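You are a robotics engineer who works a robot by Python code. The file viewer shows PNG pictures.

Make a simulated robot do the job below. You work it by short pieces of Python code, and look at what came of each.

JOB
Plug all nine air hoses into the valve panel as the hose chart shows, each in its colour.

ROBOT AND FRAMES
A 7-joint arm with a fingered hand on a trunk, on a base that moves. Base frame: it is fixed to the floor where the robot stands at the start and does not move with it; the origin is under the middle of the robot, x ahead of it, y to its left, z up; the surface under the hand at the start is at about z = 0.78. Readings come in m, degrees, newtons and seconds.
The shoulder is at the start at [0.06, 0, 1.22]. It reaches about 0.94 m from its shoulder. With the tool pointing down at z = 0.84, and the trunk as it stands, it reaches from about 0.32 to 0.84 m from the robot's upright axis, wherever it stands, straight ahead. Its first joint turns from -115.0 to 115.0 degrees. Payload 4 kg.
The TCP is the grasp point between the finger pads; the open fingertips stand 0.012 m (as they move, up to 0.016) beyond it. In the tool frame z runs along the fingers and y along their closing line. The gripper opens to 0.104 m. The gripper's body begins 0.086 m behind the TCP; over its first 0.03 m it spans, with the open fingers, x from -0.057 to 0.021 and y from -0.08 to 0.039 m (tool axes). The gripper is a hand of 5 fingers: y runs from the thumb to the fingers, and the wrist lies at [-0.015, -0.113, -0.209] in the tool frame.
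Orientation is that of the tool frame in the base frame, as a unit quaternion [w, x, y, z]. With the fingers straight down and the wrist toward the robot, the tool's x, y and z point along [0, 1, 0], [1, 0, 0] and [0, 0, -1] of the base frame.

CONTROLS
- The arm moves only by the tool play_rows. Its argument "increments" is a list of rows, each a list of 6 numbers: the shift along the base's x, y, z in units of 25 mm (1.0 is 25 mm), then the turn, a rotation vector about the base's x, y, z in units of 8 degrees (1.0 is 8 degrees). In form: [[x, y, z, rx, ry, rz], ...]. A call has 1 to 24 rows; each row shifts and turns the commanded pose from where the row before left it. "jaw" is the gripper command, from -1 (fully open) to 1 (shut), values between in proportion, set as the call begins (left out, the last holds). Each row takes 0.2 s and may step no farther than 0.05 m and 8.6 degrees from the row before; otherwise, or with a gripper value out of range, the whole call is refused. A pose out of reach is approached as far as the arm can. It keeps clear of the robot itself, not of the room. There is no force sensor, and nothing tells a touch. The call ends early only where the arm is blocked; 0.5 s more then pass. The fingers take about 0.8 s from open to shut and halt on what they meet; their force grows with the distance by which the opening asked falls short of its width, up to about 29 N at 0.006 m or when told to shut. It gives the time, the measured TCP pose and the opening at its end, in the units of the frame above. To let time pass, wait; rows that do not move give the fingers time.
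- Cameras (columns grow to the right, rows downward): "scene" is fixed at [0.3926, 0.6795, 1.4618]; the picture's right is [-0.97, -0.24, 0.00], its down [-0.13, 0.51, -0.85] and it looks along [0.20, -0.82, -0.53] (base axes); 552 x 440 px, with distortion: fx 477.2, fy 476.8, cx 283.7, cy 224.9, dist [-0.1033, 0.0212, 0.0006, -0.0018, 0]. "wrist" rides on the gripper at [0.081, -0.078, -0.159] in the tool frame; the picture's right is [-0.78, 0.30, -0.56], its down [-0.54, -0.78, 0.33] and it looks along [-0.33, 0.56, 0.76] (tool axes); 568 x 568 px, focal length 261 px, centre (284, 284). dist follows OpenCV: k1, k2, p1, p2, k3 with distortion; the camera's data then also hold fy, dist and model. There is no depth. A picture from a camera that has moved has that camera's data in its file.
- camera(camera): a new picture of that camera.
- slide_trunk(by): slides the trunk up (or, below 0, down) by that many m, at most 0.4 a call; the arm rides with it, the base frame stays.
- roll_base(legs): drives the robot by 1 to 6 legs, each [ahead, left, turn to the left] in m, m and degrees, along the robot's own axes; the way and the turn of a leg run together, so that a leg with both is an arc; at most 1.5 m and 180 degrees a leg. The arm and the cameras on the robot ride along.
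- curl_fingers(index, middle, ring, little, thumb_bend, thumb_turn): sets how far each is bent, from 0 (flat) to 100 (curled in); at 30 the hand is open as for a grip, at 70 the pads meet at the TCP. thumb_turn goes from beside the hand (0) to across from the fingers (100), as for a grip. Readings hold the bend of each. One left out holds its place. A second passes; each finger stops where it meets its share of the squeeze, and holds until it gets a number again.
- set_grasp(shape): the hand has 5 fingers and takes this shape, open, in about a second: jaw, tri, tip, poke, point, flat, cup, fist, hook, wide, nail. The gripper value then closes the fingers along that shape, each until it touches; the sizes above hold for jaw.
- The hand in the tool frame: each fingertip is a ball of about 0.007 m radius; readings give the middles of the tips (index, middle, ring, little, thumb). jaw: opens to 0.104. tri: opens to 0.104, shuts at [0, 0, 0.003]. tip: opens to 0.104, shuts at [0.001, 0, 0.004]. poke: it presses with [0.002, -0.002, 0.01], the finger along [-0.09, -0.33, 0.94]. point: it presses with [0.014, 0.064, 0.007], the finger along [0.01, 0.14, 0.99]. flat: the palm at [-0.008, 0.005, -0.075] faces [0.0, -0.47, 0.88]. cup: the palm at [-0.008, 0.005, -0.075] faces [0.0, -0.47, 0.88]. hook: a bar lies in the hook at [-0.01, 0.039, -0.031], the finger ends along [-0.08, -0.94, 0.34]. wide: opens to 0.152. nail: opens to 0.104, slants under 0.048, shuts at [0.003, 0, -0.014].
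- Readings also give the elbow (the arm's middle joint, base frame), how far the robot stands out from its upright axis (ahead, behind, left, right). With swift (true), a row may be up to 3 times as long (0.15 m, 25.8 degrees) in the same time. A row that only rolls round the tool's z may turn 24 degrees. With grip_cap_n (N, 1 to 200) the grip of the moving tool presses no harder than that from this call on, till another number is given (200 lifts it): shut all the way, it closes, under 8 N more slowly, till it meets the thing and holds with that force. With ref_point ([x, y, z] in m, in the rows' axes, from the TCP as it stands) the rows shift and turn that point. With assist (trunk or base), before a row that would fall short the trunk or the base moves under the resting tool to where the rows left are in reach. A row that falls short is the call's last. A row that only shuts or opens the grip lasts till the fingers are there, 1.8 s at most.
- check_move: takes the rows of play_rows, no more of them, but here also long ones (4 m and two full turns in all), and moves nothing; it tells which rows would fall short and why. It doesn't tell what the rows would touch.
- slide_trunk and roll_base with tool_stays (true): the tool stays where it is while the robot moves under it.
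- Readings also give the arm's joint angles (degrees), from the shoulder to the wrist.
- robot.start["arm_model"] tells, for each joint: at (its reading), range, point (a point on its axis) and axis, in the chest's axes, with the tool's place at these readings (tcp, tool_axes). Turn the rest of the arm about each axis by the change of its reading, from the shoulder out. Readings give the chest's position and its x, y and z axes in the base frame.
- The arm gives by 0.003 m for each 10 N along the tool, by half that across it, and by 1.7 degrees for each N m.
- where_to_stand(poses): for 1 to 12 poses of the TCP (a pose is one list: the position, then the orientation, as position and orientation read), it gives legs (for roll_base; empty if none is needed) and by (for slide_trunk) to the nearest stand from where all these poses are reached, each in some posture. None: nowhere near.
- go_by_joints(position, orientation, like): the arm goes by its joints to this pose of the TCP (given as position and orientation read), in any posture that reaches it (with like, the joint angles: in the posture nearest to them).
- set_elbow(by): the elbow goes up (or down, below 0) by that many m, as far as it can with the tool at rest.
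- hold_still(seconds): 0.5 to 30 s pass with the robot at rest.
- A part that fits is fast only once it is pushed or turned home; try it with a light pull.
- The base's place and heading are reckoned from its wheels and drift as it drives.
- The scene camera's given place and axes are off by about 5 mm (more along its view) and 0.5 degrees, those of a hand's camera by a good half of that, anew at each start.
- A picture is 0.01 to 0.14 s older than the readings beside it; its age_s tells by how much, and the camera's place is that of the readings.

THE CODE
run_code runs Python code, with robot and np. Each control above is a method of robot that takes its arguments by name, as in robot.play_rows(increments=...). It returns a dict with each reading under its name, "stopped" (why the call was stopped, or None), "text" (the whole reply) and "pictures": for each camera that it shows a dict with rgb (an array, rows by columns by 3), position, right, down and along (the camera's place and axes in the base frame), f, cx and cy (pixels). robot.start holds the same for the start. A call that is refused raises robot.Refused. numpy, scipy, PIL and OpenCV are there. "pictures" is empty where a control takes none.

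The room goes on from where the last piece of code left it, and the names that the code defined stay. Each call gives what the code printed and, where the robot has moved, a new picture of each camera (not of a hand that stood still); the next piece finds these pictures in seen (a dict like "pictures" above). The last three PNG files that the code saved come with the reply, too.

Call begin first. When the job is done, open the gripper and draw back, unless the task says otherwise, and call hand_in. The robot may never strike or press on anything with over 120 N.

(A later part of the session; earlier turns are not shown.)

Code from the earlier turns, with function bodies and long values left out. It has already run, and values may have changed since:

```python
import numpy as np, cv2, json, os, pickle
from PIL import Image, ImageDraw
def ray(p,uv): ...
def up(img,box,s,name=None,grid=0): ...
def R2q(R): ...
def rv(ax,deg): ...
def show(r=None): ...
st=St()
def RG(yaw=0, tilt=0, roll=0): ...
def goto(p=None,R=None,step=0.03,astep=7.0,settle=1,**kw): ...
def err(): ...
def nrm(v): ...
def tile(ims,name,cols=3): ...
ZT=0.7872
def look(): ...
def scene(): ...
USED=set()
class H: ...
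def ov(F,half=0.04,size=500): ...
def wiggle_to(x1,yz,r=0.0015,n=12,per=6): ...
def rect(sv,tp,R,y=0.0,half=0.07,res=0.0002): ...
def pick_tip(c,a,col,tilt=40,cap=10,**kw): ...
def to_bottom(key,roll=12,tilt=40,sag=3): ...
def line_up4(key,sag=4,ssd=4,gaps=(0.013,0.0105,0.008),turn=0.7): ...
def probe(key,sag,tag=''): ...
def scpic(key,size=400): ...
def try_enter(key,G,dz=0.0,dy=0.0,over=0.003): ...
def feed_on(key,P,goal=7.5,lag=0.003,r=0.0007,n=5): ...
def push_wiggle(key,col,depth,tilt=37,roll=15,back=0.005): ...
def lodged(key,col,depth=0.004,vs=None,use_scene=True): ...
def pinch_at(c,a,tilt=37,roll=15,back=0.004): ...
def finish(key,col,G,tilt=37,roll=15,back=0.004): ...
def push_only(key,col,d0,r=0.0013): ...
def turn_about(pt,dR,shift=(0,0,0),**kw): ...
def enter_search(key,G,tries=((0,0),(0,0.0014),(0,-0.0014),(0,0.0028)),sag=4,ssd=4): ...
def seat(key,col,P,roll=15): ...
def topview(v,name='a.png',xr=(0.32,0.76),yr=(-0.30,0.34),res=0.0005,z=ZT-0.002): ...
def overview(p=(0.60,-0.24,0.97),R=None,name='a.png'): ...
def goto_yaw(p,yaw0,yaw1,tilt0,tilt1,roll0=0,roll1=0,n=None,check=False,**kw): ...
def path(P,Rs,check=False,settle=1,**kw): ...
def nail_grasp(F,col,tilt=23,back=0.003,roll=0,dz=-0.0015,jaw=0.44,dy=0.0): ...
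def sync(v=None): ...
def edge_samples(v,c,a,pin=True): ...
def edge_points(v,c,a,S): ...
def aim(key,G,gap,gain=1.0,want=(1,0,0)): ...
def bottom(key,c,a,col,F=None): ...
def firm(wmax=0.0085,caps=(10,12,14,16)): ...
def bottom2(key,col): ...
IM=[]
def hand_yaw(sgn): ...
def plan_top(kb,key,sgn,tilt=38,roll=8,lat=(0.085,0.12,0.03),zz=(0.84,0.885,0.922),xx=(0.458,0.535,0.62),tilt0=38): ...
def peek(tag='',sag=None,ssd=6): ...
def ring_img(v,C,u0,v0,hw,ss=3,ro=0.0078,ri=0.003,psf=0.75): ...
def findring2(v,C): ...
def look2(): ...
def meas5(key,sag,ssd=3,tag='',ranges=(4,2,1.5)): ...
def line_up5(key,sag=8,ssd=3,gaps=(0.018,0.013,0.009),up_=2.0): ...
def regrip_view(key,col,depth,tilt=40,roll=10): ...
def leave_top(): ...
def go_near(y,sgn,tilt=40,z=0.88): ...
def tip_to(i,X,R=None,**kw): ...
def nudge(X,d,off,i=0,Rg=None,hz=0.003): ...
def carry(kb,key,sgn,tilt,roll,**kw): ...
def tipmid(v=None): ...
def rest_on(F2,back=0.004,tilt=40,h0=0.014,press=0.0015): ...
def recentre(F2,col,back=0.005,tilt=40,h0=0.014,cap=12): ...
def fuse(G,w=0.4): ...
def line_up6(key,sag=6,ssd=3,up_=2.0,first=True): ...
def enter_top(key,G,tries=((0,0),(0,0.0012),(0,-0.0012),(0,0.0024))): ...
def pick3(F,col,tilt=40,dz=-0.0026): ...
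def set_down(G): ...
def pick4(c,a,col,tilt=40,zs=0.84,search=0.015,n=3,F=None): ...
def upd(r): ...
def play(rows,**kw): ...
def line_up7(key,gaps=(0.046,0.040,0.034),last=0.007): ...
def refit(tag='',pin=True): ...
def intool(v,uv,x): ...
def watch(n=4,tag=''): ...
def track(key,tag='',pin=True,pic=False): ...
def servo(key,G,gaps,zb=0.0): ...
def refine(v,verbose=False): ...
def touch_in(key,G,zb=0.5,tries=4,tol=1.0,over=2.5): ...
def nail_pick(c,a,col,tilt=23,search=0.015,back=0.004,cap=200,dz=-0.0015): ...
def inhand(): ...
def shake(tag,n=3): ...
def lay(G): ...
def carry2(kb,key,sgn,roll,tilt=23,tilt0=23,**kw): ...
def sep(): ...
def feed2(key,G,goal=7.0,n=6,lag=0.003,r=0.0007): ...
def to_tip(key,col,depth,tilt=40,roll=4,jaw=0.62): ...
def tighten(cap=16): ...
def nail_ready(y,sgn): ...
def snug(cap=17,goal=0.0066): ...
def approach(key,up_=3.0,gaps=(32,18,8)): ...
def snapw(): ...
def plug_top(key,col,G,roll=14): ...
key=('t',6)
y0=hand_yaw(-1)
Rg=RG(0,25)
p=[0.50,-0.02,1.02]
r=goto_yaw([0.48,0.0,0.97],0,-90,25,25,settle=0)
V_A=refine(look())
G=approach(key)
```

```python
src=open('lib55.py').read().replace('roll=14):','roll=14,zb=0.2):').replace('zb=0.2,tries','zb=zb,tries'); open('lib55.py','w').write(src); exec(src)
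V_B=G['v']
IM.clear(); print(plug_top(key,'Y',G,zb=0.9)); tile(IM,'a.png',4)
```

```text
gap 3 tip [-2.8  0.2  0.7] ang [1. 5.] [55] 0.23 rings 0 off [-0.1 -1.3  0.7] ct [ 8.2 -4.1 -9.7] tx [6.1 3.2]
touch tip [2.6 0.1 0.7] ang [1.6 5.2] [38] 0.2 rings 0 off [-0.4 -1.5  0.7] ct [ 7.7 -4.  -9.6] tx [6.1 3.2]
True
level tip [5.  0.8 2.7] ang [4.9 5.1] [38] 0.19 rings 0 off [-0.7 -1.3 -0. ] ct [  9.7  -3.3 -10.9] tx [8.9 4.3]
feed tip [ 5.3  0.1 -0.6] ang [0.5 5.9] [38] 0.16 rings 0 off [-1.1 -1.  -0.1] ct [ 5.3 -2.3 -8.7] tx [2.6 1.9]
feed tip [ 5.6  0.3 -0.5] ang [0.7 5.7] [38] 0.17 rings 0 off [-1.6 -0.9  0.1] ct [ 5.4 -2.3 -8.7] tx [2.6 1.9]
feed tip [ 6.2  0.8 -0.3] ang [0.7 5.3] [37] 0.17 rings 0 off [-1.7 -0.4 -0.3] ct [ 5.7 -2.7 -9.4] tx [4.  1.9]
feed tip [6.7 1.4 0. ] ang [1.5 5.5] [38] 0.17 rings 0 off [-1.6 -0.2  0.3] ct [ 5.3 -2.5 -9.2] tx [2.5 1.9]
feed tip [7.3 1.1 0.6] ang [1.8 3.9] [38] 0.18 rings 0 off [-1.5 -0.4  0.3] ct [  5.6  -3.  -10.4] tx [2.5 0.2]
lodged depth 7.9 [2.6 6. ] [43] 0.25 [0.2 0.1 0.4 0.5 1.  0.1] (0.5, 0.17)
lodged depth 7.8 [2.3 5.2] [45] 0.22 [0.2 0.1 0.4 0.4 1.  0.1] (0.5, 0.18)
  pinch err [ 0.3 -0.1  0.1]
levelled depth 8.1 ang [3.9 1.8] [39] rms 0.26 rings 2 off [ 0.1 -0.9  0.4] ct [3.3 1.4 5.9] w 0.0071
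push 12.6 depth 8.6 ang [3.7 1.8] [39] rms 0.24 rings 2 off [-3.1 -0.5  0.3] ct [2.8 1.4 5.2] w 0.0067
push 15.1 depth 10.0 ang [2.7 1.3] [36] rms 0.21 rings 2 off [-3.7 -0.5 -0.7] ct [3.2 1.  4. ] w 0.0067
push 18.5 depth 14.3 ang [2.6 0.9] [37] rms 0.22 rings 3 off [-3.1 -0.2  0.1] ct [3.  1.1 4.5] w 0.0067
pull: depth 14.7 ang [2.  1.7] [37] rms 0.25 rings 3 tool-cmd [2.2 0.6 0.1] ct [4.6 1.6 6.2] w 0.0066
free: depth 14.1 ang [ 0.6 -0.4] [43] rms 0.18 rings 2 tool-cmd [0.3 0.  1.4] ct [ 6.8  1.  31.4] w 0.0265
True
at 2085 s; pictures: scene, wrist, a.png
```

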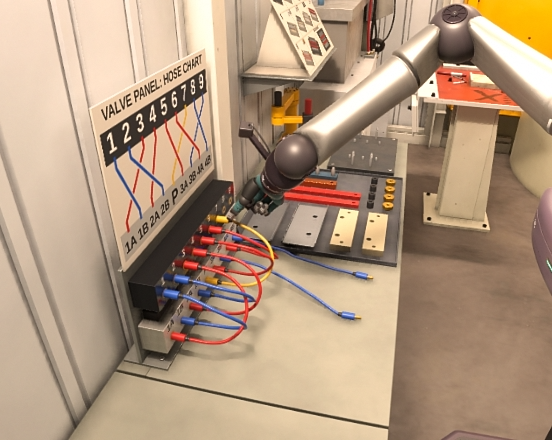

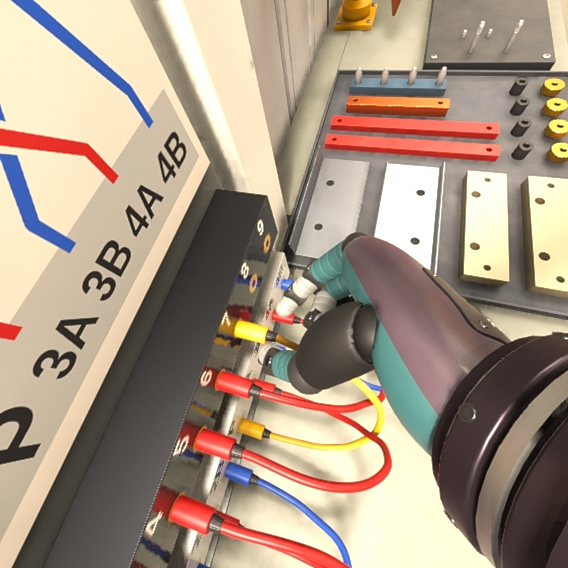

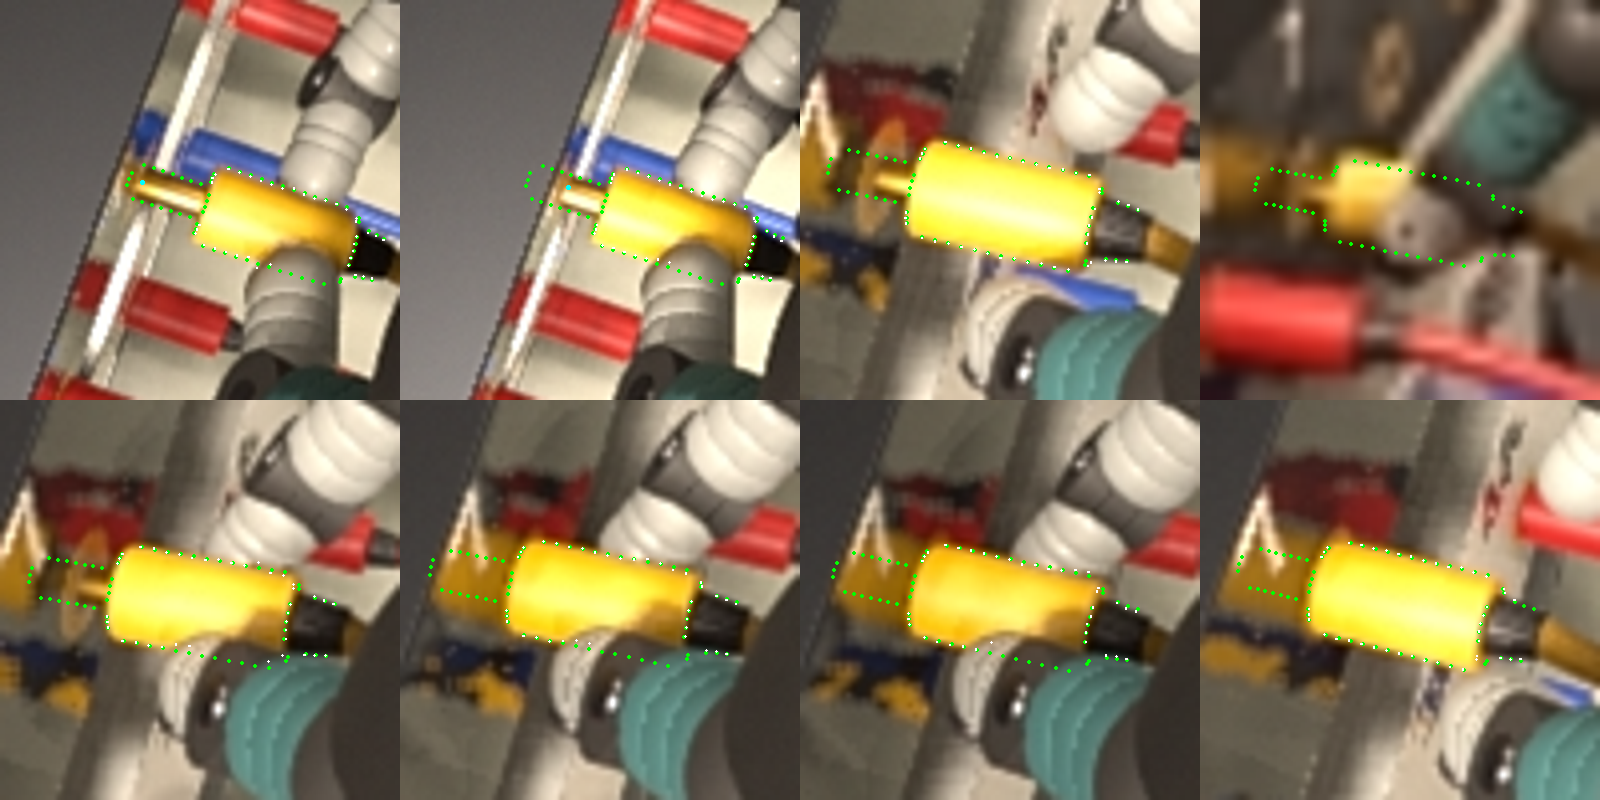

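```python
show(); print(err(),sorted(USED))
V_C=refine(look())
for n_,v in (('A',V_A),('B',V_B),('C',V_C)): print(n_,np.array(v['position']).round(3))
Image.fromarray(np.hstack([np.array(up(v,(60,0,340,240),2.2,grid=40)) for v in (V_A,V_B,V_C)])).save('a.png')
sv=scene(); up(sv,(170,0,330,260),4,'b.png',grid=20)
```

```text
{'t': 2085.0, 'position': [0.7015, -0.1409, 0.9539], 'orientation': [-0.116, 0.932, -0.043, 0.341], 'grip_width': 0.0265, 'bend': [60.0, 93.0, 95.0, 96.0, 60.0, 100.0], 'joint angles': [42.2, 73.1, 53.8, 87.3, 60.6, -55.1, -8.4], 'elbow': [0.3079, -0.2262, 1.3211]}
(array([ 0. , -0.6,  0.5]), array([ 0.21, -0.18, -0.11])) [('b', 0), ('b', 1), ('b', 2), ('b', 3), ('b', 4), ('b', 5), ('b', 6), ('b', 7), ('b', 8), ('t', 0), ('t', 1), ('t', 2), ('t', 3), ('t', 4), ('t', 5), ('t', 6)]
A [ 0.684 -0.16   1.114]
B [ 0.714 -0.158  1.116]
C [ 0.66  -0.106  1.144]
at 2085 s; pictures: a.png, b.png
```

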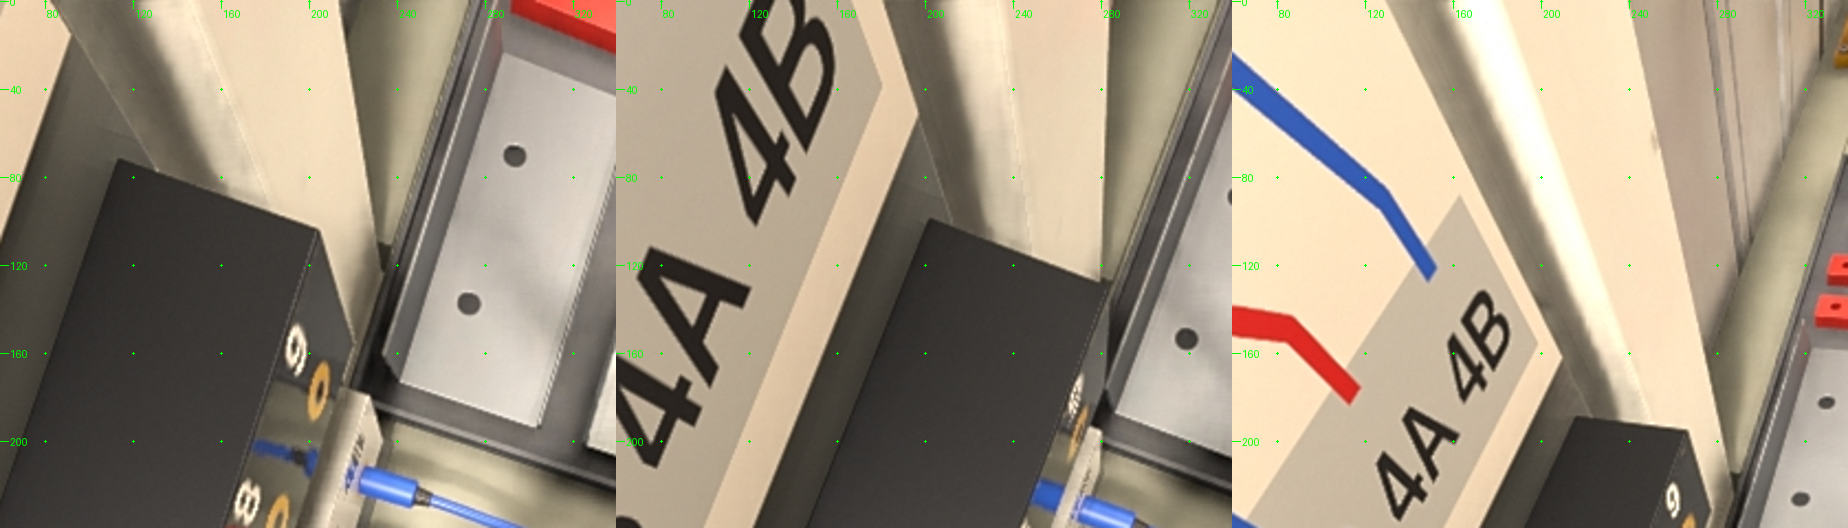

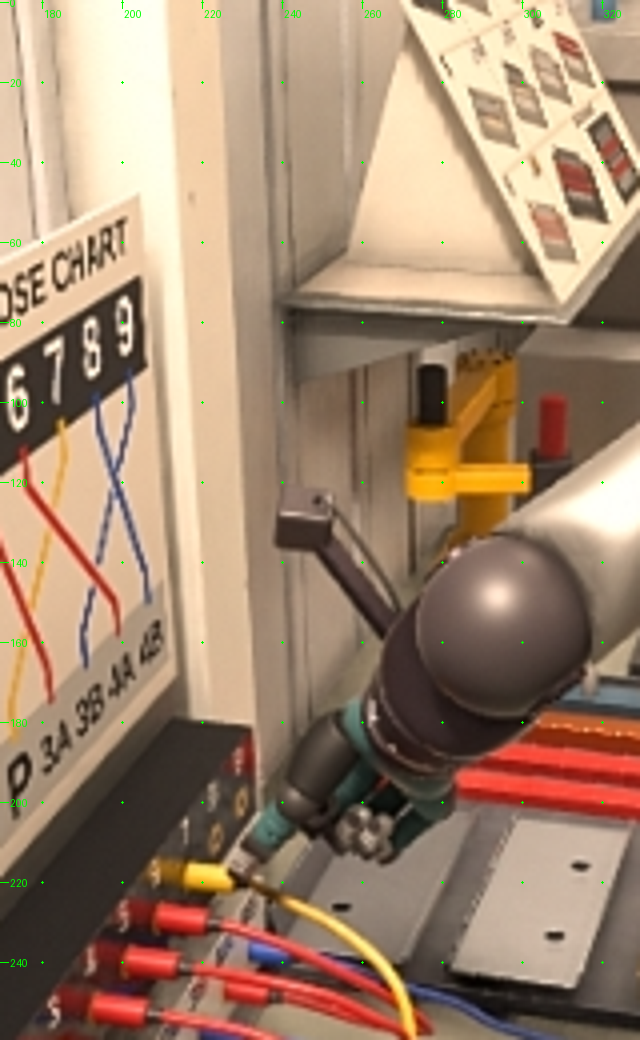

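```python
def vline(obs):
    A=[];b=[]
    for v,uv in obs:
        o,d=ray(v,uv); n=nrm(np.array([d[1],-d[0]])); A.append(n); b.append(n@o[:2])
    x=np.linalg.lstsq(np.array(A),np.array(b),rcond=None)[0]; return x.round(3),((np.array(A)@x-b)*1e3).round(1)
print('far edge',vline([(V_A,(214,10)),(V_A,(230,105)),(V_B,(283,10)),(V_B,(280,120)),(V_C,(242,10)),(V_C,(276,165)),(sv,(225,40)),(sv,(231,150))]))
print('near edge',vline([(V_A,(140,10)),(V_A,(180,90)),(V_B,(234,10)),(V_B,(247,110)),(V_C,(186,10)),(V_C,(248,180)),(sv,(213,40)),(sv,(222,150))]))
```

```text
far edge (array([ 0.783, -0.365]), array([ 0.8,  0. , -0.2, -0.9, -0.3, -1.2,  0.9,  1. ]))
near edge (array([ 0.773, -0.271]), array([ 2.7, -0.8,  1.5,  2.2, -2.2, -2.9,  1.7, -2.2]))
at 2085 s; pictures: none, as the robot has not moved
```

```python
IM.clear(); key=('t',7)
nail_ready(-0.205,1)
G=nail_pick([0.428,-0.208,ZT],rv([0,0,1],181)@np.array([1.,0,0]),'B',cap=7)
if G is not None: G=tighten(15); G=snug(17); IM.append(ov(G,size=400))
tile(IM,'a.png',4); show()
```

```text
{'t': 2098.2, 'position': [0.4491, -0.2067, 0.8621], 'orientation': [-0.201, -0.001, 0.98, 0.001], 'grip_width': 0.0292, 'bend': [71.0, 93.0, 95.0, 96.0, 50.0, 100.0], 'joint angles': [56.9, 87.0, 49.4, 60.6, -29.2, 85.0, -99.4], 'elbow': [0.2493, -0.2941, 1.2403]}
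(array([-0.9, -1.7,  2.1]), array([0.14, 0.18, 0.09]))
locate 0.91 [ 0.4285 -0.2089  0.7872] [171.5   0.2] [57] 0.21 off [-0.3 -1.4  1.2]
grasp: touch [-0.2 -0.9  2.9] w 0.0087 ct [  7.2  -5.7 -19.9] ang [172.7  -1.4] [21] 0.31 tips [  2.8   6.1 -13.2] [  2.6 -18.5 -15.5] False
{'t': 2107.5, 'position': [0.4278, -0.2091, 0.7888], 'orientation': [-0.2, 0.073, 0.977, 0.016], 'grip_width': 0.0087, 'bend': [76.0, 97.0, 99.0, 100.0, 50.0, 100.0], 'joint angles': [60.1, 94.8, 47.1, 58.6, -30.1, 77.0, -98.5], 'elbow': [0.234, -0.3013, 1.1944]}
at 2108 s; pictures: scene, wrist, a.png
```

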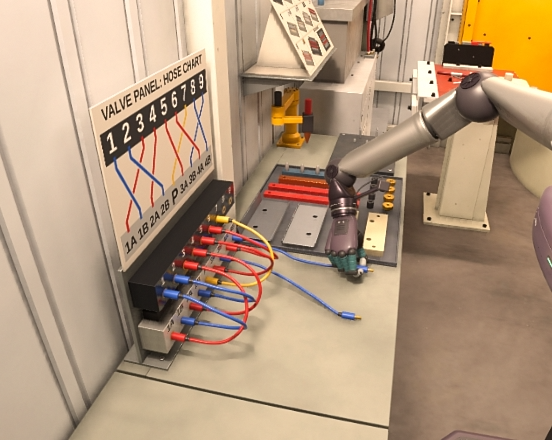

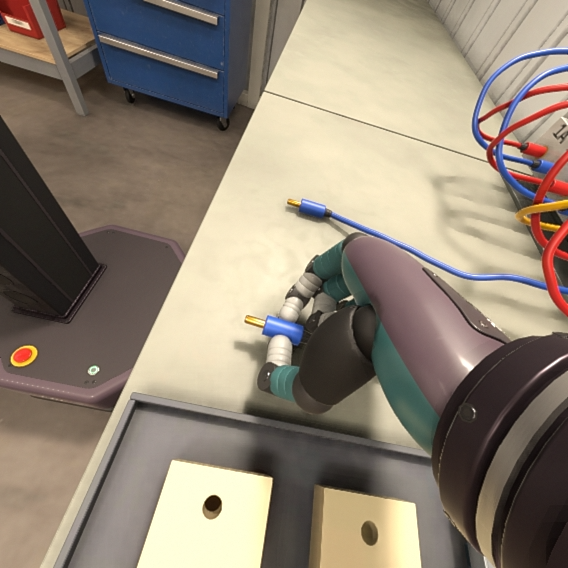

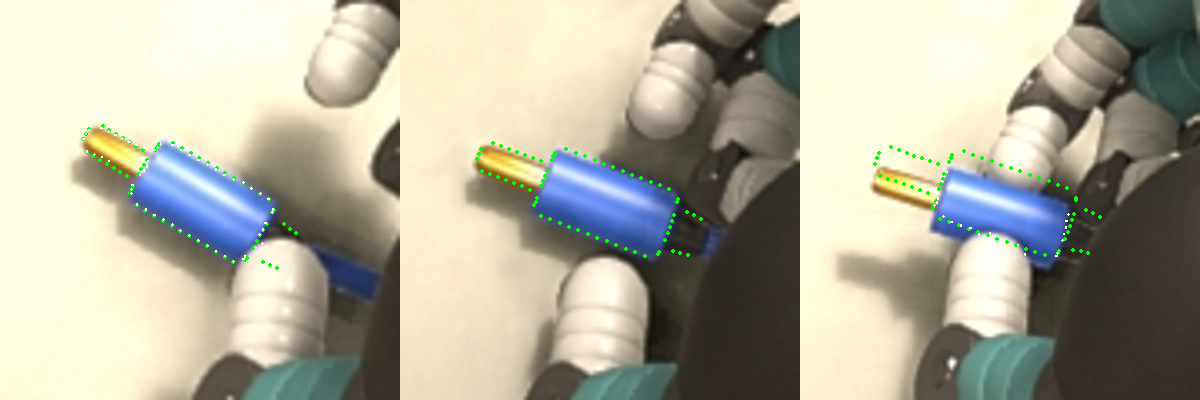

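```python
IM.clear()
H.ct=tipmid()+0.004*H.at0; H.at=H.at0.copy(); G=inhand(); print(G['s'],G['n'])
if G['ok']:
    G=tighten(15); G=snug(17); IM.append(ov(G,size=400))
    if G['ok'] and abs(G['above'])<2:
        G=carry2(8,key,1,32,zz=(0.845,0.905,0.952),xx=(0.455,0.515,0.59),lat=(0.075,0.10,0.02))
        if G is not None: G=approach(key)
tile(IM,'a.png',4); show()
```

```text
(y3.3 p-1.2 ab-1.0) [52]
 tight (y4.8 p-1.2 ab-1.3) sep 23.3 0.0072 [[2.8, 6.1, -13.2], [2.7, -17.2, -14.0]]
  cap 17 sep 23.3 [0.0068, 0.0068, 0.0068]
  cap 19 sep 24.1 [0.0063, 0.0063, 0.0063]
 snug (y4.5 p0.0 ab-0.4)
start (y4.6 p0.0 ab-0.5)
q12 (y4.6 p1.3 ab0.4) [53] sep 23.9 [72.2, 83.8, 47.9, 88.2, -17.9, 38.9, -67.5]
q22 (y5.0 p3.2 ab0.8) [55] sep 23.9 [69.0, 70.4, 44.9, 106.5, -2.2, -0.1, -41.2]
q30 (y5.5 p4.8 ab1.4) [58] sep 23.9 [48.0, 53.3, 29.8, 106.5, 30.6, -11.3, -22.2]
q37 (y5.9 p5.8 ab1.6) [57] sep 23.9 [2.7, 53.1, -23.5, 93.9, 58.1, 15.6, 11.6]
q44 (y4.8 p3.4 ab1.3) [41] sep 23.9 [-5.7, 67.3, -41.2, 76.5, 57.3, 38.0, 54.1]
start tip [-48.7  -2.3   0.8] ang [-1.5  3.3] [43] 0.22 rings 2 off [-0.5 -2.2  0.8] ct [  3.3  -4.6 -12.4] tx [4.6 1.3]
aimed tip [-40.    0.5   1. ] ang [-0.4  3.6] [44] 0.22 rings 2 off [-0.3 -1.6  1.4] ct [  3.3  -4.7 -12.5] tx [4.6 1.3]
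gap 32 tip [-32.7   0.2   0.3] ang [-0.4  4. ] [43] 0.21 rings 0 off [-1.  -1.4  1.6] ct [  3.3  -4.5 -12.3] tx [4.6 1.3]
    scene says [-0.  -0.1  0.8]
gap 18 tip [-18.    0.1  -0.1] ang [-0.2  4. ] [43] 0.26 rings 0 off [-0.9 -1.4  1.7] ct [  3.1  -4.4 -12.2] tx [4.6 1.3]
    scene says [-0.  -0.1  0.8]
gap 8 tip [-7.7 -0.3  0.4] ang [-0.9  3.4] [44] 0.24 rings 0 off [-0.6 -1.4  2. ] ct [  3.2  -4.5 -12.3] tx [4.6 1.3]
    scene says [-0.  -0.1  1. ]
{'t': 2129.5, 'position': [0.7073, -0.1761, 0.921], 'orientation': [-0.264, 0.945, -0.079, 0.175], 'grip_width': 0.0064, 'bend': [75.0, 100.0, 100.0, 100.0, 50.0, 100.0], 'joint angles': [-4.1, 72.2, -42.5, 65.2, 54.6, 42.9, 60.0], 'elbow': [0.3906, 0.0234, 1.3247]}
at 2130 s; pictures: scene, wrist, a.png
```

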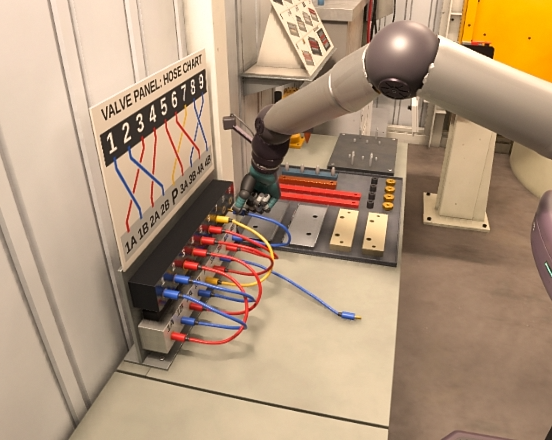

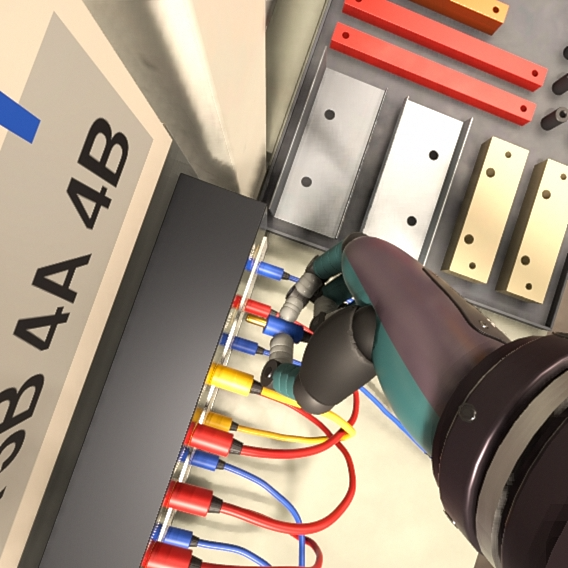

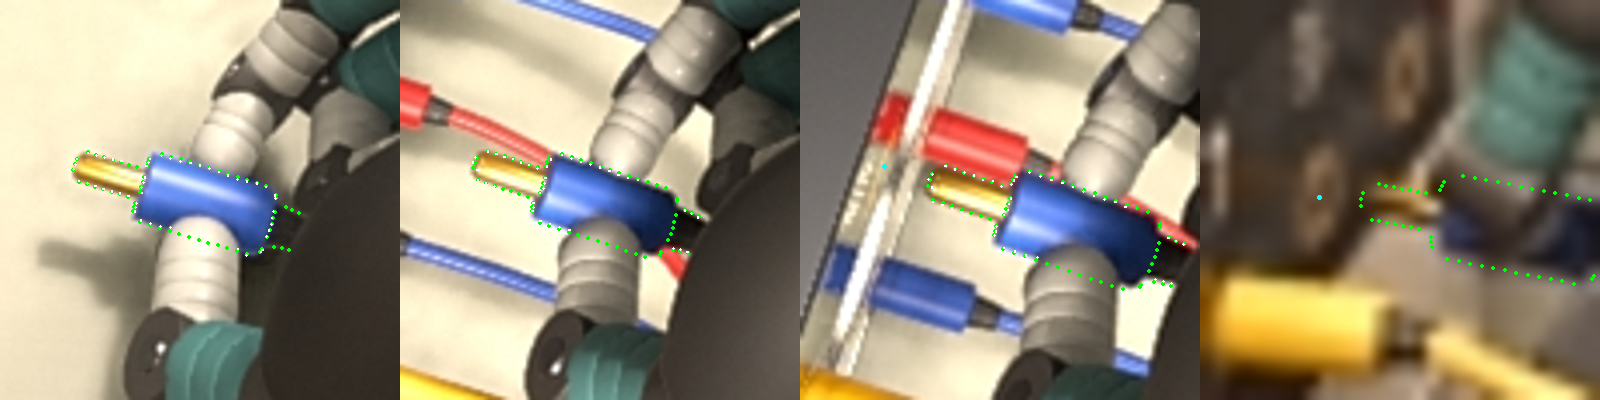

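```python
IM.clear(); print(plug_top(key,'B',G,zb=-0.1)); tile(IM,'a.png',4); show()
```

```text
gap 3 tip [-3.2  0.  -0.3] ang [-0.4  3.6] [42] 0.26 rings 0 off [-0.8 -1.5  1.8] ct [  3.2  -4.5 -12.3] tx [4.6 1.3]
touch tip [3.1 0.7 0. ] ang [0.6 4.3] [24] 0.17 rings 0 off [-0.7 -1.5  1.7] ct [  3.   -4.5 -12.3] tx [4.6 1.3]
True
level tip [ 4.9  0.7 -2.2] ang [ 3. -2.] [23] 0.19 rings 0 off [-0.7 -1.6  1.8] ct [  3.1  -3.4 -11.6] tx [4.3 2. ]
feed tip [ 6.6  1.2 -4.7] ang [ 3.8 -6.3] [24] 0.21 rings 0 off [-1.2 -1.6  1.6] ct [  2.2  -3.4 -11.8] tx [4.3 1.6]
feed tip [ 7.8  1.3 -5.2] ang [ 3.7 -8.1] [24] 0.21 rings 0 off [-1.6 -1.5  1.8] ct [  2.2  -3.4 -11.9] tx [4.3 1.6]
lodged depth 7.8 [2.  3.1] [38] 0.21 [0.2 0.1 0.4 0.5 1.  0.1] (0.0, 0.08)
lodged depth 7.7 [1.5 2.4] [44] 0.17 [0.2 0.1 0.6 0.4 1.4 0.1] None
  pinch err [ 0.6  0.6 -0. ]
levelled depth 7.4 ang [0.2 0.2] [34] rms 0.19 rings 1 off [ 0.  -2.1  2.7] ct [2.8 0.1 5.3] w 0.0071
push 11.9 depth 8.8 ang [1.7 0.8] [35] rms 0.19 rings 1 off [-1.9 -2.8  2.1] ct [ 2.1 -0.   4.3] w 0.0071
push 15.3 depth 10.0 ang [2.1 0. ] [34] rms 0.19 rings 1 off [-3.7 -3.   2. ] ct [ 2.  -0.3  3.8] w 0.0077
push 18.5 depth 14.5 ang [0.8 0.5] [33] rms 0.24 rings 1 off [-3.4 -1.9  2.6] ct [ 2.4 -0.1  4.9] w 0.0078
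pull: depth 14.6 ang [-1.1  0.6] [31] rms 0.25 rings 1 tool-cmd [ 2.3 -0.8  3.3] ct [3.6 0.5 6.7] w 0.0077
free: depth 14.7 ang [-0.4  0. ] [44] rms 0.22 rings 1 tool-cmd [-0.3 -1.5  3.3] ct [ 7.7  0.3 32. ] w 0.0256
True
{'t': 2168.1, 'position': [0.701, -0.1821, 0.9544], 'orientation': [-0.115, 0.933, -0.041, 0.338], 'grip_width': 0.0256, 'bend': [59.0, 93.0, 95.0, 96.0, 60.0, 100.0], 'joint angles': [-10.8, 63.8, -35.0, 85.7, 70.5, 3.5, 42.0], 'elbow': [0.3679, 0.0606, 1.3754]}
at 2168 s; pictures: scene, wrist, a.png
```

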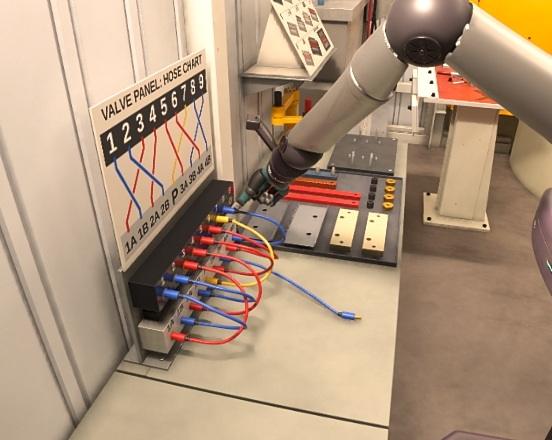

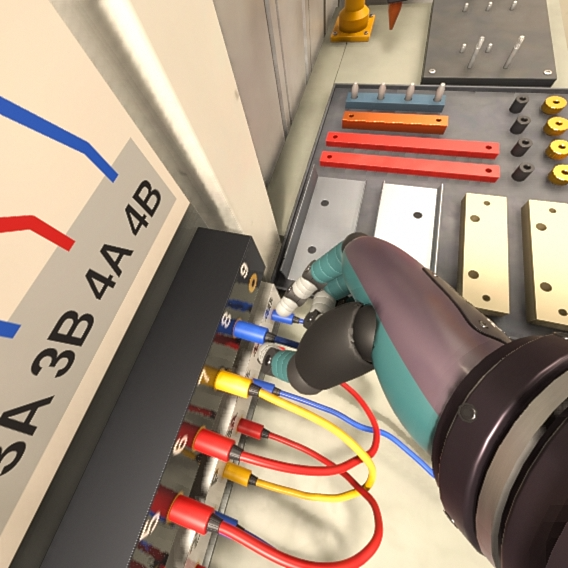

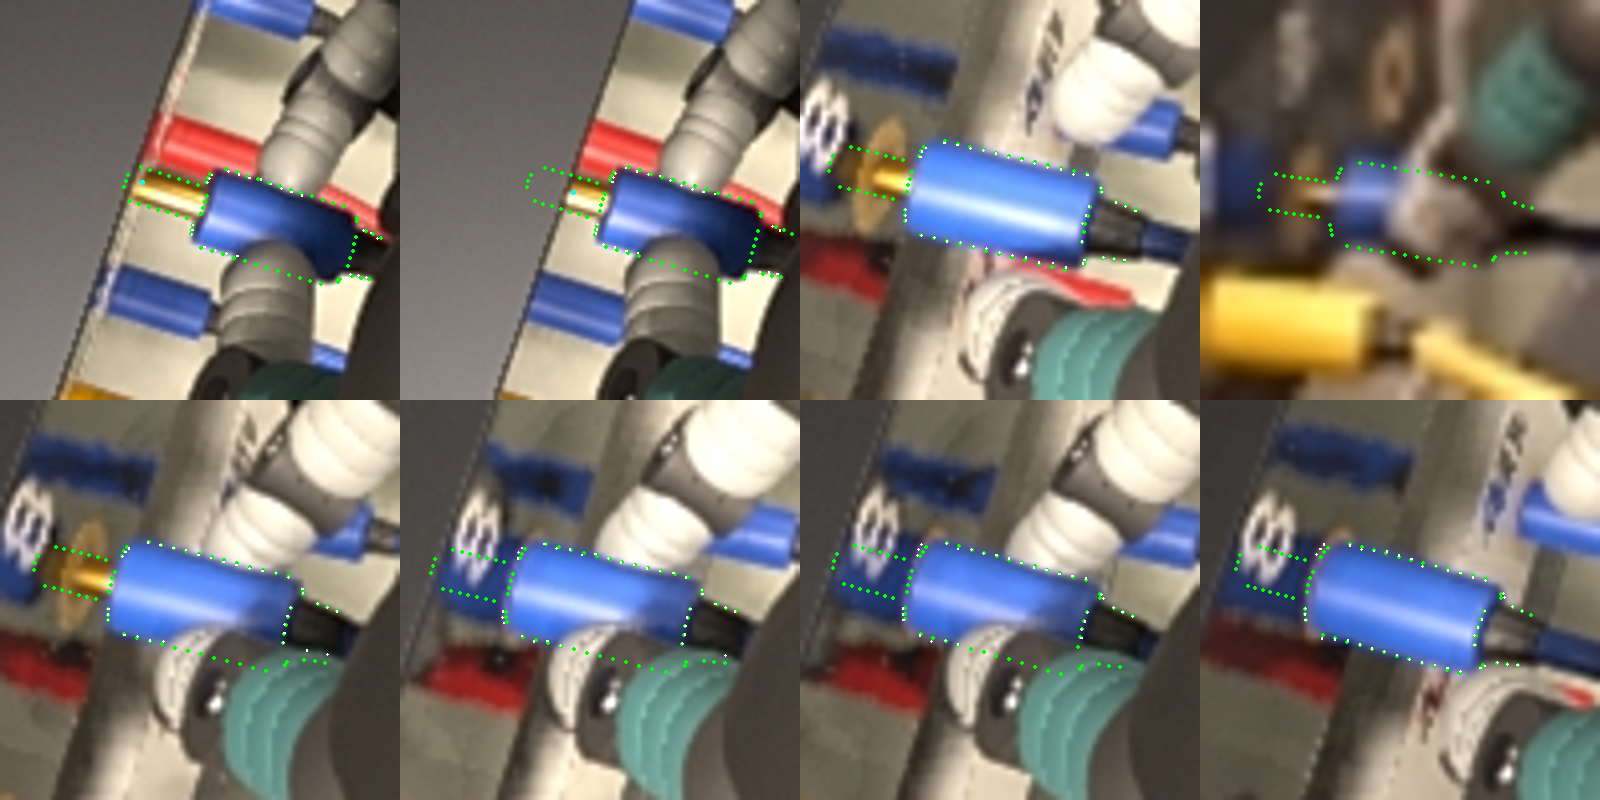

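```python
IM.clear(); key=('t',8)
leave_top(); goto([0.50,-0.06,1.02],RG(0,25),settle=1); show(); sync(look())
upd(robot.set_grasp(shape='nail')); play([[0]*6]*2,jaw=0.44)
Rg=RG(0,25); p=[0.50,-0.04,1.02]
r=upd(robot.go_by_joints(position=p,orientation=R2q(Rg),like=[5,45,15,118,90,-35,0])); st.pc=np.array(p); st.Rc=Rg; show(); print(err())
r=goto_yaw([0.48,-0.05,0.97],0,-90,25,25,settle=0)
if not r['stopped']:
    r=goto_yaw([0.458,-0.068,0.86],-90,-180,25,23,settle=2); show(); print(err())
if not r['stopped']:
    G=nail_pick([0.44,-0.068,ZT],rv([0,0,1],180)@np.array([1.,0,0]),'B',cap=7)
    if G is None and st.r['w_raw']<0.015 and sep()>20:
        H.ct=tipmid()+0.004*H.at0; H.at=H.at0.copy(); G=inhand(); print(G['s'],G['n']); G=G if G['ok'] else None
    if G is not None: G=tighten(15); G=snug(17); IM.append(ov(G,size=400))
    tile(IM,'a.png',4)
```

```text
{'t': 2172.3, 'position': [0.4999, -0.062, 1.0225], 'orientation': [0.001, 0.976, 0.0, 0.217], 'grip_width': 0.0256, 'bend': [59.0, 93.0, 95.0, 96.0, 60.0, 100.0], 'joint angles': [-66.4, 69.8, -75.4, 121.9, 63.2, 25.0, 60.0], 'elbow': [0.1917, 0.2999, 1.3378]}
sync [-0.  -2.2  2.5] [-0.18 -0.11 -0.06]
{'t': 2178.6, 'position': [0.5008, -0.0388, 1.0198], 'orientation': [0.0, 0.976, 0.0, 0.217], 'grip_width': 0.0294, 'bend': [70.0, 93.0, 95.0, 96.0, 50.0, 100.0], 'joint angles': [-4.5, 32.6, 9.0, 120.9, 99.1, -46.7, -0.4], 'elbow': [0.2485, 0.0159, 1.5161]}
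(array([ 0.8,  1.2, -0.2]), array([ 0.  , -0.07,  0.  ]))
{'t': 2186.2, 'position': [0.4589, -0.0692, 0.8611], 'orientation': [-0.201, 0.002, 0.98, 0.0], 'grip_width': 0.0294, 'bend': [70.0, 93.0, 95.0, 96.0, 50.0, 100.0], 'joint angles': [53.5, 90.6, 58.4, 75.0, 143.0, -72.9, 98.2], 'elbow': [0.2677, -0.2817, 1.2267]}
(array([ 0.9, -1.2,  1.1]), array([-0.05,  0.18, -0.22]))
locate 0.96 [ 0.4406 -0.0676  0.7873] [177.8   0.2] [54] 0.24 off [-0.8 -1.1  2.3]
grasp: touch [0.1 0.5 3.3] w 0.0083 ct [  9.4  -4.8 -18.3] ang [178.4  -0.8] [27] 0.35 tips [  4.7   7.3 -12.5] [  1.9 -17.7 -15. ] False
(y4.5 p-1.0 ab-0.2) [54]
 tight (y5.8 p1.3 ab1.3) sep 22.6 0.0058 [[7.0, 6.8, -12.7], [3.5, -15.4, -15.4]]
  cap 17 sep 22.8 [0.0054, 0.0054, 0.0054]
 snug (y3.4 p1.0 ab0.1)
at 2198 s; pictures: scene, wrist, a.png
```

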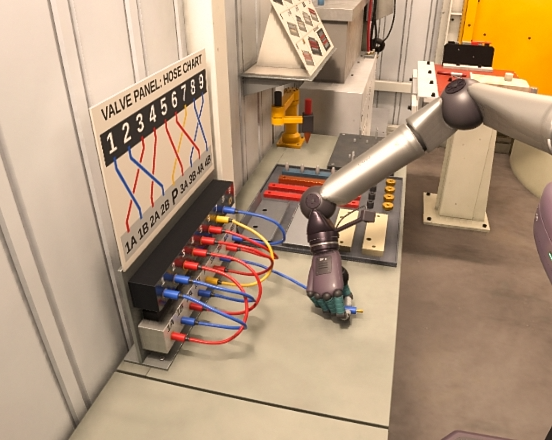

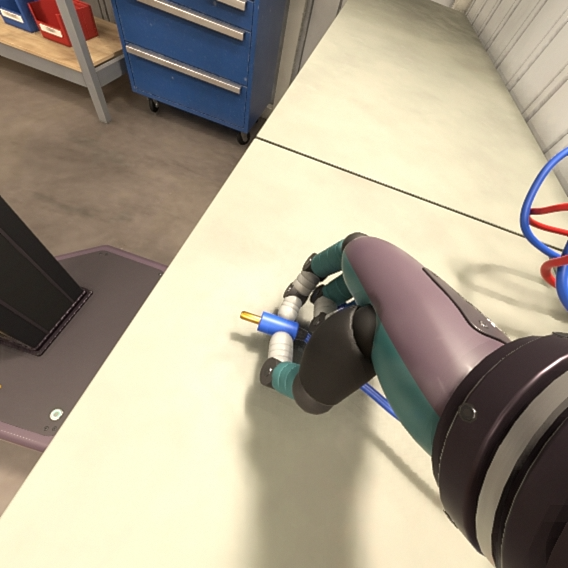

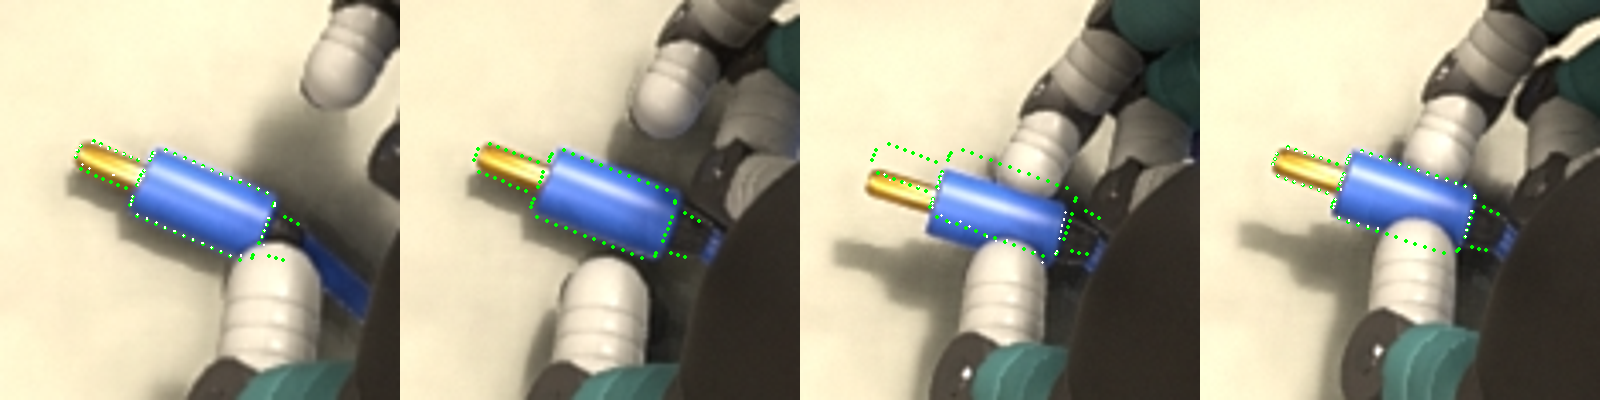

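```python
IM.clear()
G=carry2(6,key,-1,35,zz=(0.84,0.895,0.947),xx=(0.45,0.512,0.59),lat=(0.015,0.095,0.03))
if G is not None: G=approach(key)
tile(IM,'a.png',4); show()
```

```text
start (y3.3 p1.0 ab0.1)
q12 (y3.2 p0.3 ab0.6) [57] sep 22.8 [43.3, 93.2, 53.1, 62.6, 128.0, -93.4, 62.7]
q22 (y3.4 p0.4 ab0.4) [56] sep 22.8 [38.1, 85.2, 49.3, 63.5, 109.2, -99.4, 27.3]
q30 (y3.2 p-1.1 ab0.7) [56] sep 22.8 [42.6, 74.6, 50.7, 77.9, 94.0, -86.1, 6.0]
q37 (y4.0 p1.4 ab1.3) [56] sep 22.8 [53.0, 72.3, 55.5, 84.4, 86.5, -63.8, -17.6]
q44 (y3.4 p1.1 ab1.1) [47] sep 22.8 [56.2, 82.3, 65.1, 71.4, 97.2, -55.2, -59.5]
start tip [-47.1  -1.1  -0.5] ang [-0.7  1.1] [48] 0.17 rings 1 off [ 0.9 -1.  -0. ] ct [  7.4  -4.3 -11. ] tx [5.5 3.5]
aimed tip [-40.2  -0.2   1.3] ang [-0.1  3.4] [50] 0.17 rings 1 off [ 0.7 -1.1  0.6] ct [  7.6  -4.5 -11.5] tx [5.5 3.5]
gap 32 tip [-32.5   0.9   0.1] ang [-0.1  3.2] [50] 0.17 rings 1 off [ 0.3 -0.2  0.7] ct [  7.6  -4.5 -11.4] tx [5.5 3.5]
    scene says [ 0.   0.1 -0.4]
gap 18 tip [-18.2   0.7   0.3] ang [-0.   3.5] [49] 0.18 rings 0 off [0.  0.4 1. ] ct [  7.5  -4.4 -11.2] tx [5.5 3.5]
    scene says [ 0.   0.1 -0.4]
gap 8 tip [-8.   0.3 -0.1] ang [0.2 2.4] [47] 0.16 rings 0 off [0.  0.6 1.4] ct [  7.5  -4.3 -11.1] tx [5.5 3.5]
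    scene says [-0.1 -0.2  1. ]
{'t': 2214.4, 'position': [0.7019, -0.2166, 0.9206], 'orientation': [-0.293, 0.935, -0.075, 0.187], 'grip_width': 0.0053, 'bend': [75.0, 100.0, 100.0, 100.0, 50.0, 100.0], 'joint angles': [51.2, 85.0, 66.1, 62.4, 98.1, -55.0, -63.7], 'elbow': [0.2799, -0.2698, 1.2514]}
at 2214 s; pictures: scene, wrist, a.png
```

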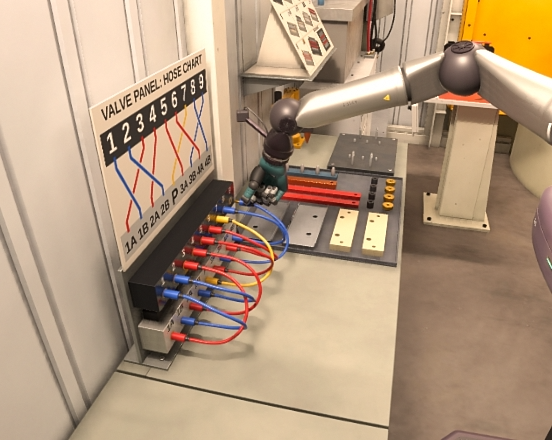

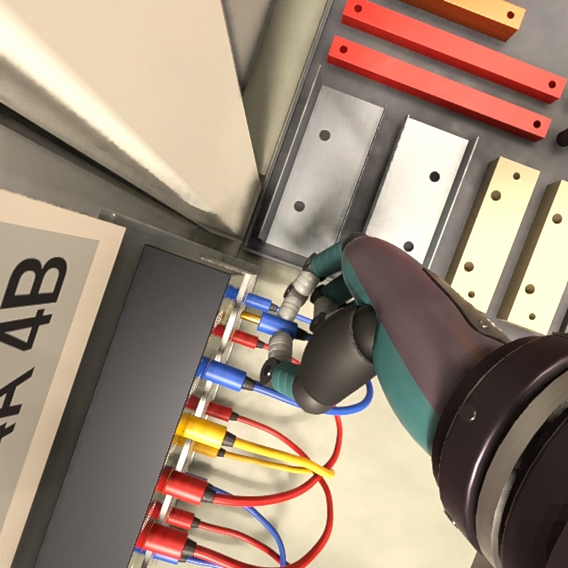

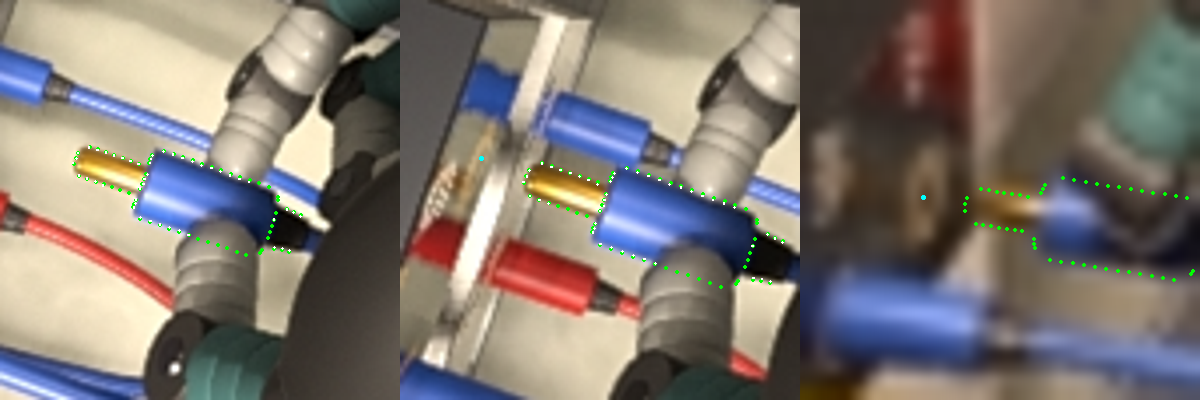

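```python
IM.clear(); print(plug_top(key,'B',G,zb=0.2)); tile(IM,'a.png',4); show()
```

```text
gap 3 tip [-3.3 -0.1  0.6] ang [-0.   2.6] [47] 0.17 rings 0 off [-0.3  0.6  1.5] ct [  7.5  -4.4 -11.3] tx [5.5 3.5]
touch tip [ 2.9 -0.   1.2] ang [-0.1  4.8] [29] 0.19 rings 0 off [-0.3  0.6  1.9] ct [  7.2  -4.1 -10.9] tx [3.8 4.1]
True
level tip [3.7 0.1 2.9] ang [0.5 6.5] [28] 0.2 rings 0 off [-0.7  0.6  1.7] ct [  7.   -4.1 -11.2] tx [3.8 4.1]
feed tip [5.2 0.5 2.9] ang [1.4 6. ] [28] 0.2 rings 0 off [-1.1  0.6  1.6] ct [  6.8  -4.2 -11.6] tx [3.8 1.7]
feed tip [5.8 0.7 3. ] ang [2.8 5.9] [28] 0.18 rings 0 off [-1.5  0.3  1.7] ct [  6.4  -4.1 -11.9] tx [3.8 1.7]
feed tip [6.2 0.8 0.5] ang [3.8 1.7] [28] 0.18 rings 0 off [-2.  -0.1  1.6] ct [  6.3  -4.  -11.5] tx [3.8 1.6]
feed tip [ 7.1 -1.   4.4] ang [0.5 7.8] [28] 0.2 rings 0 off [-1.7 -0.1  1.7] ct [  6.7  -4.2 -12.4] tx [3.8 1.5]
lodged depth 7.4 [2.6 5.9] [44] 0.25 [0.2 0.1 0.4 0.5 1.  0.1] (1.2, 0.09)
lodged depth 8.1 [2.2 1.5] [42] 0.16 [0.2 0.1 0.6 0.4 1.3 0.1] None
  pinch err [-0.9 -0.8  0.9]
levelled depth 7.4 ang [0.3 0.8] [31] rms 0.14 rings 0 off [-0.   0.3  2.5] ct [ 2.9 -0.2  6.4] w 0.0041
push 11.9 depth 8.2 ang [1.5 1.2] [33] rms 0.18 rings 0 off [-2.6 -0.5  1.5] ct [ 2.6 -0.7  5. ] w 0.0047
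push 14.7 depth 9.1 ang [1.9 1.5] [32] rms 0.11 rings 0 off [-4.  -1.3  1.1] ct [ 2.4 -0.9  4.6] w 0.0048
push 17.6 depth 14.6 ang [1.1 1. ] [31] rms 0.24 rings 0 off [-2.6 -0.9  2. ] ct [ 3.  -0.7  5.6] w 0.0047
pull: depth 14.4 ang [-1.8  1. ] [33] rms 0.27 rings 0 tool-cmd [2.3 0.7 1.7] ct [ 4.8 -0.3  6.8] w 0.0042
free: depth 14.7 ang [-0.9  1.5] [43] rms 0.25 rings 0 tool-cmd [0.4 0.6 1. ] ct [ 8.8  0.1 31.2] w 0.0239
True
{'t': 2256.7, 'position': [0.7004, -0.2239, 0.9527], 'orientation': [-0.117, 0.932, -0.04, 0.34], 'grip_width': 0.0239, 'bend': [60.0, 93.0, 95.0, 96.0, 61.0, 100.0], 'joint angles': [49.9, 74.0, 53.5, 83.3, 61.1, -47.7, -17.3], 'elbow': [0.2765, -0.256, 1.3149]}
at 2257 s; pictures: scene, wrist, a.png
```

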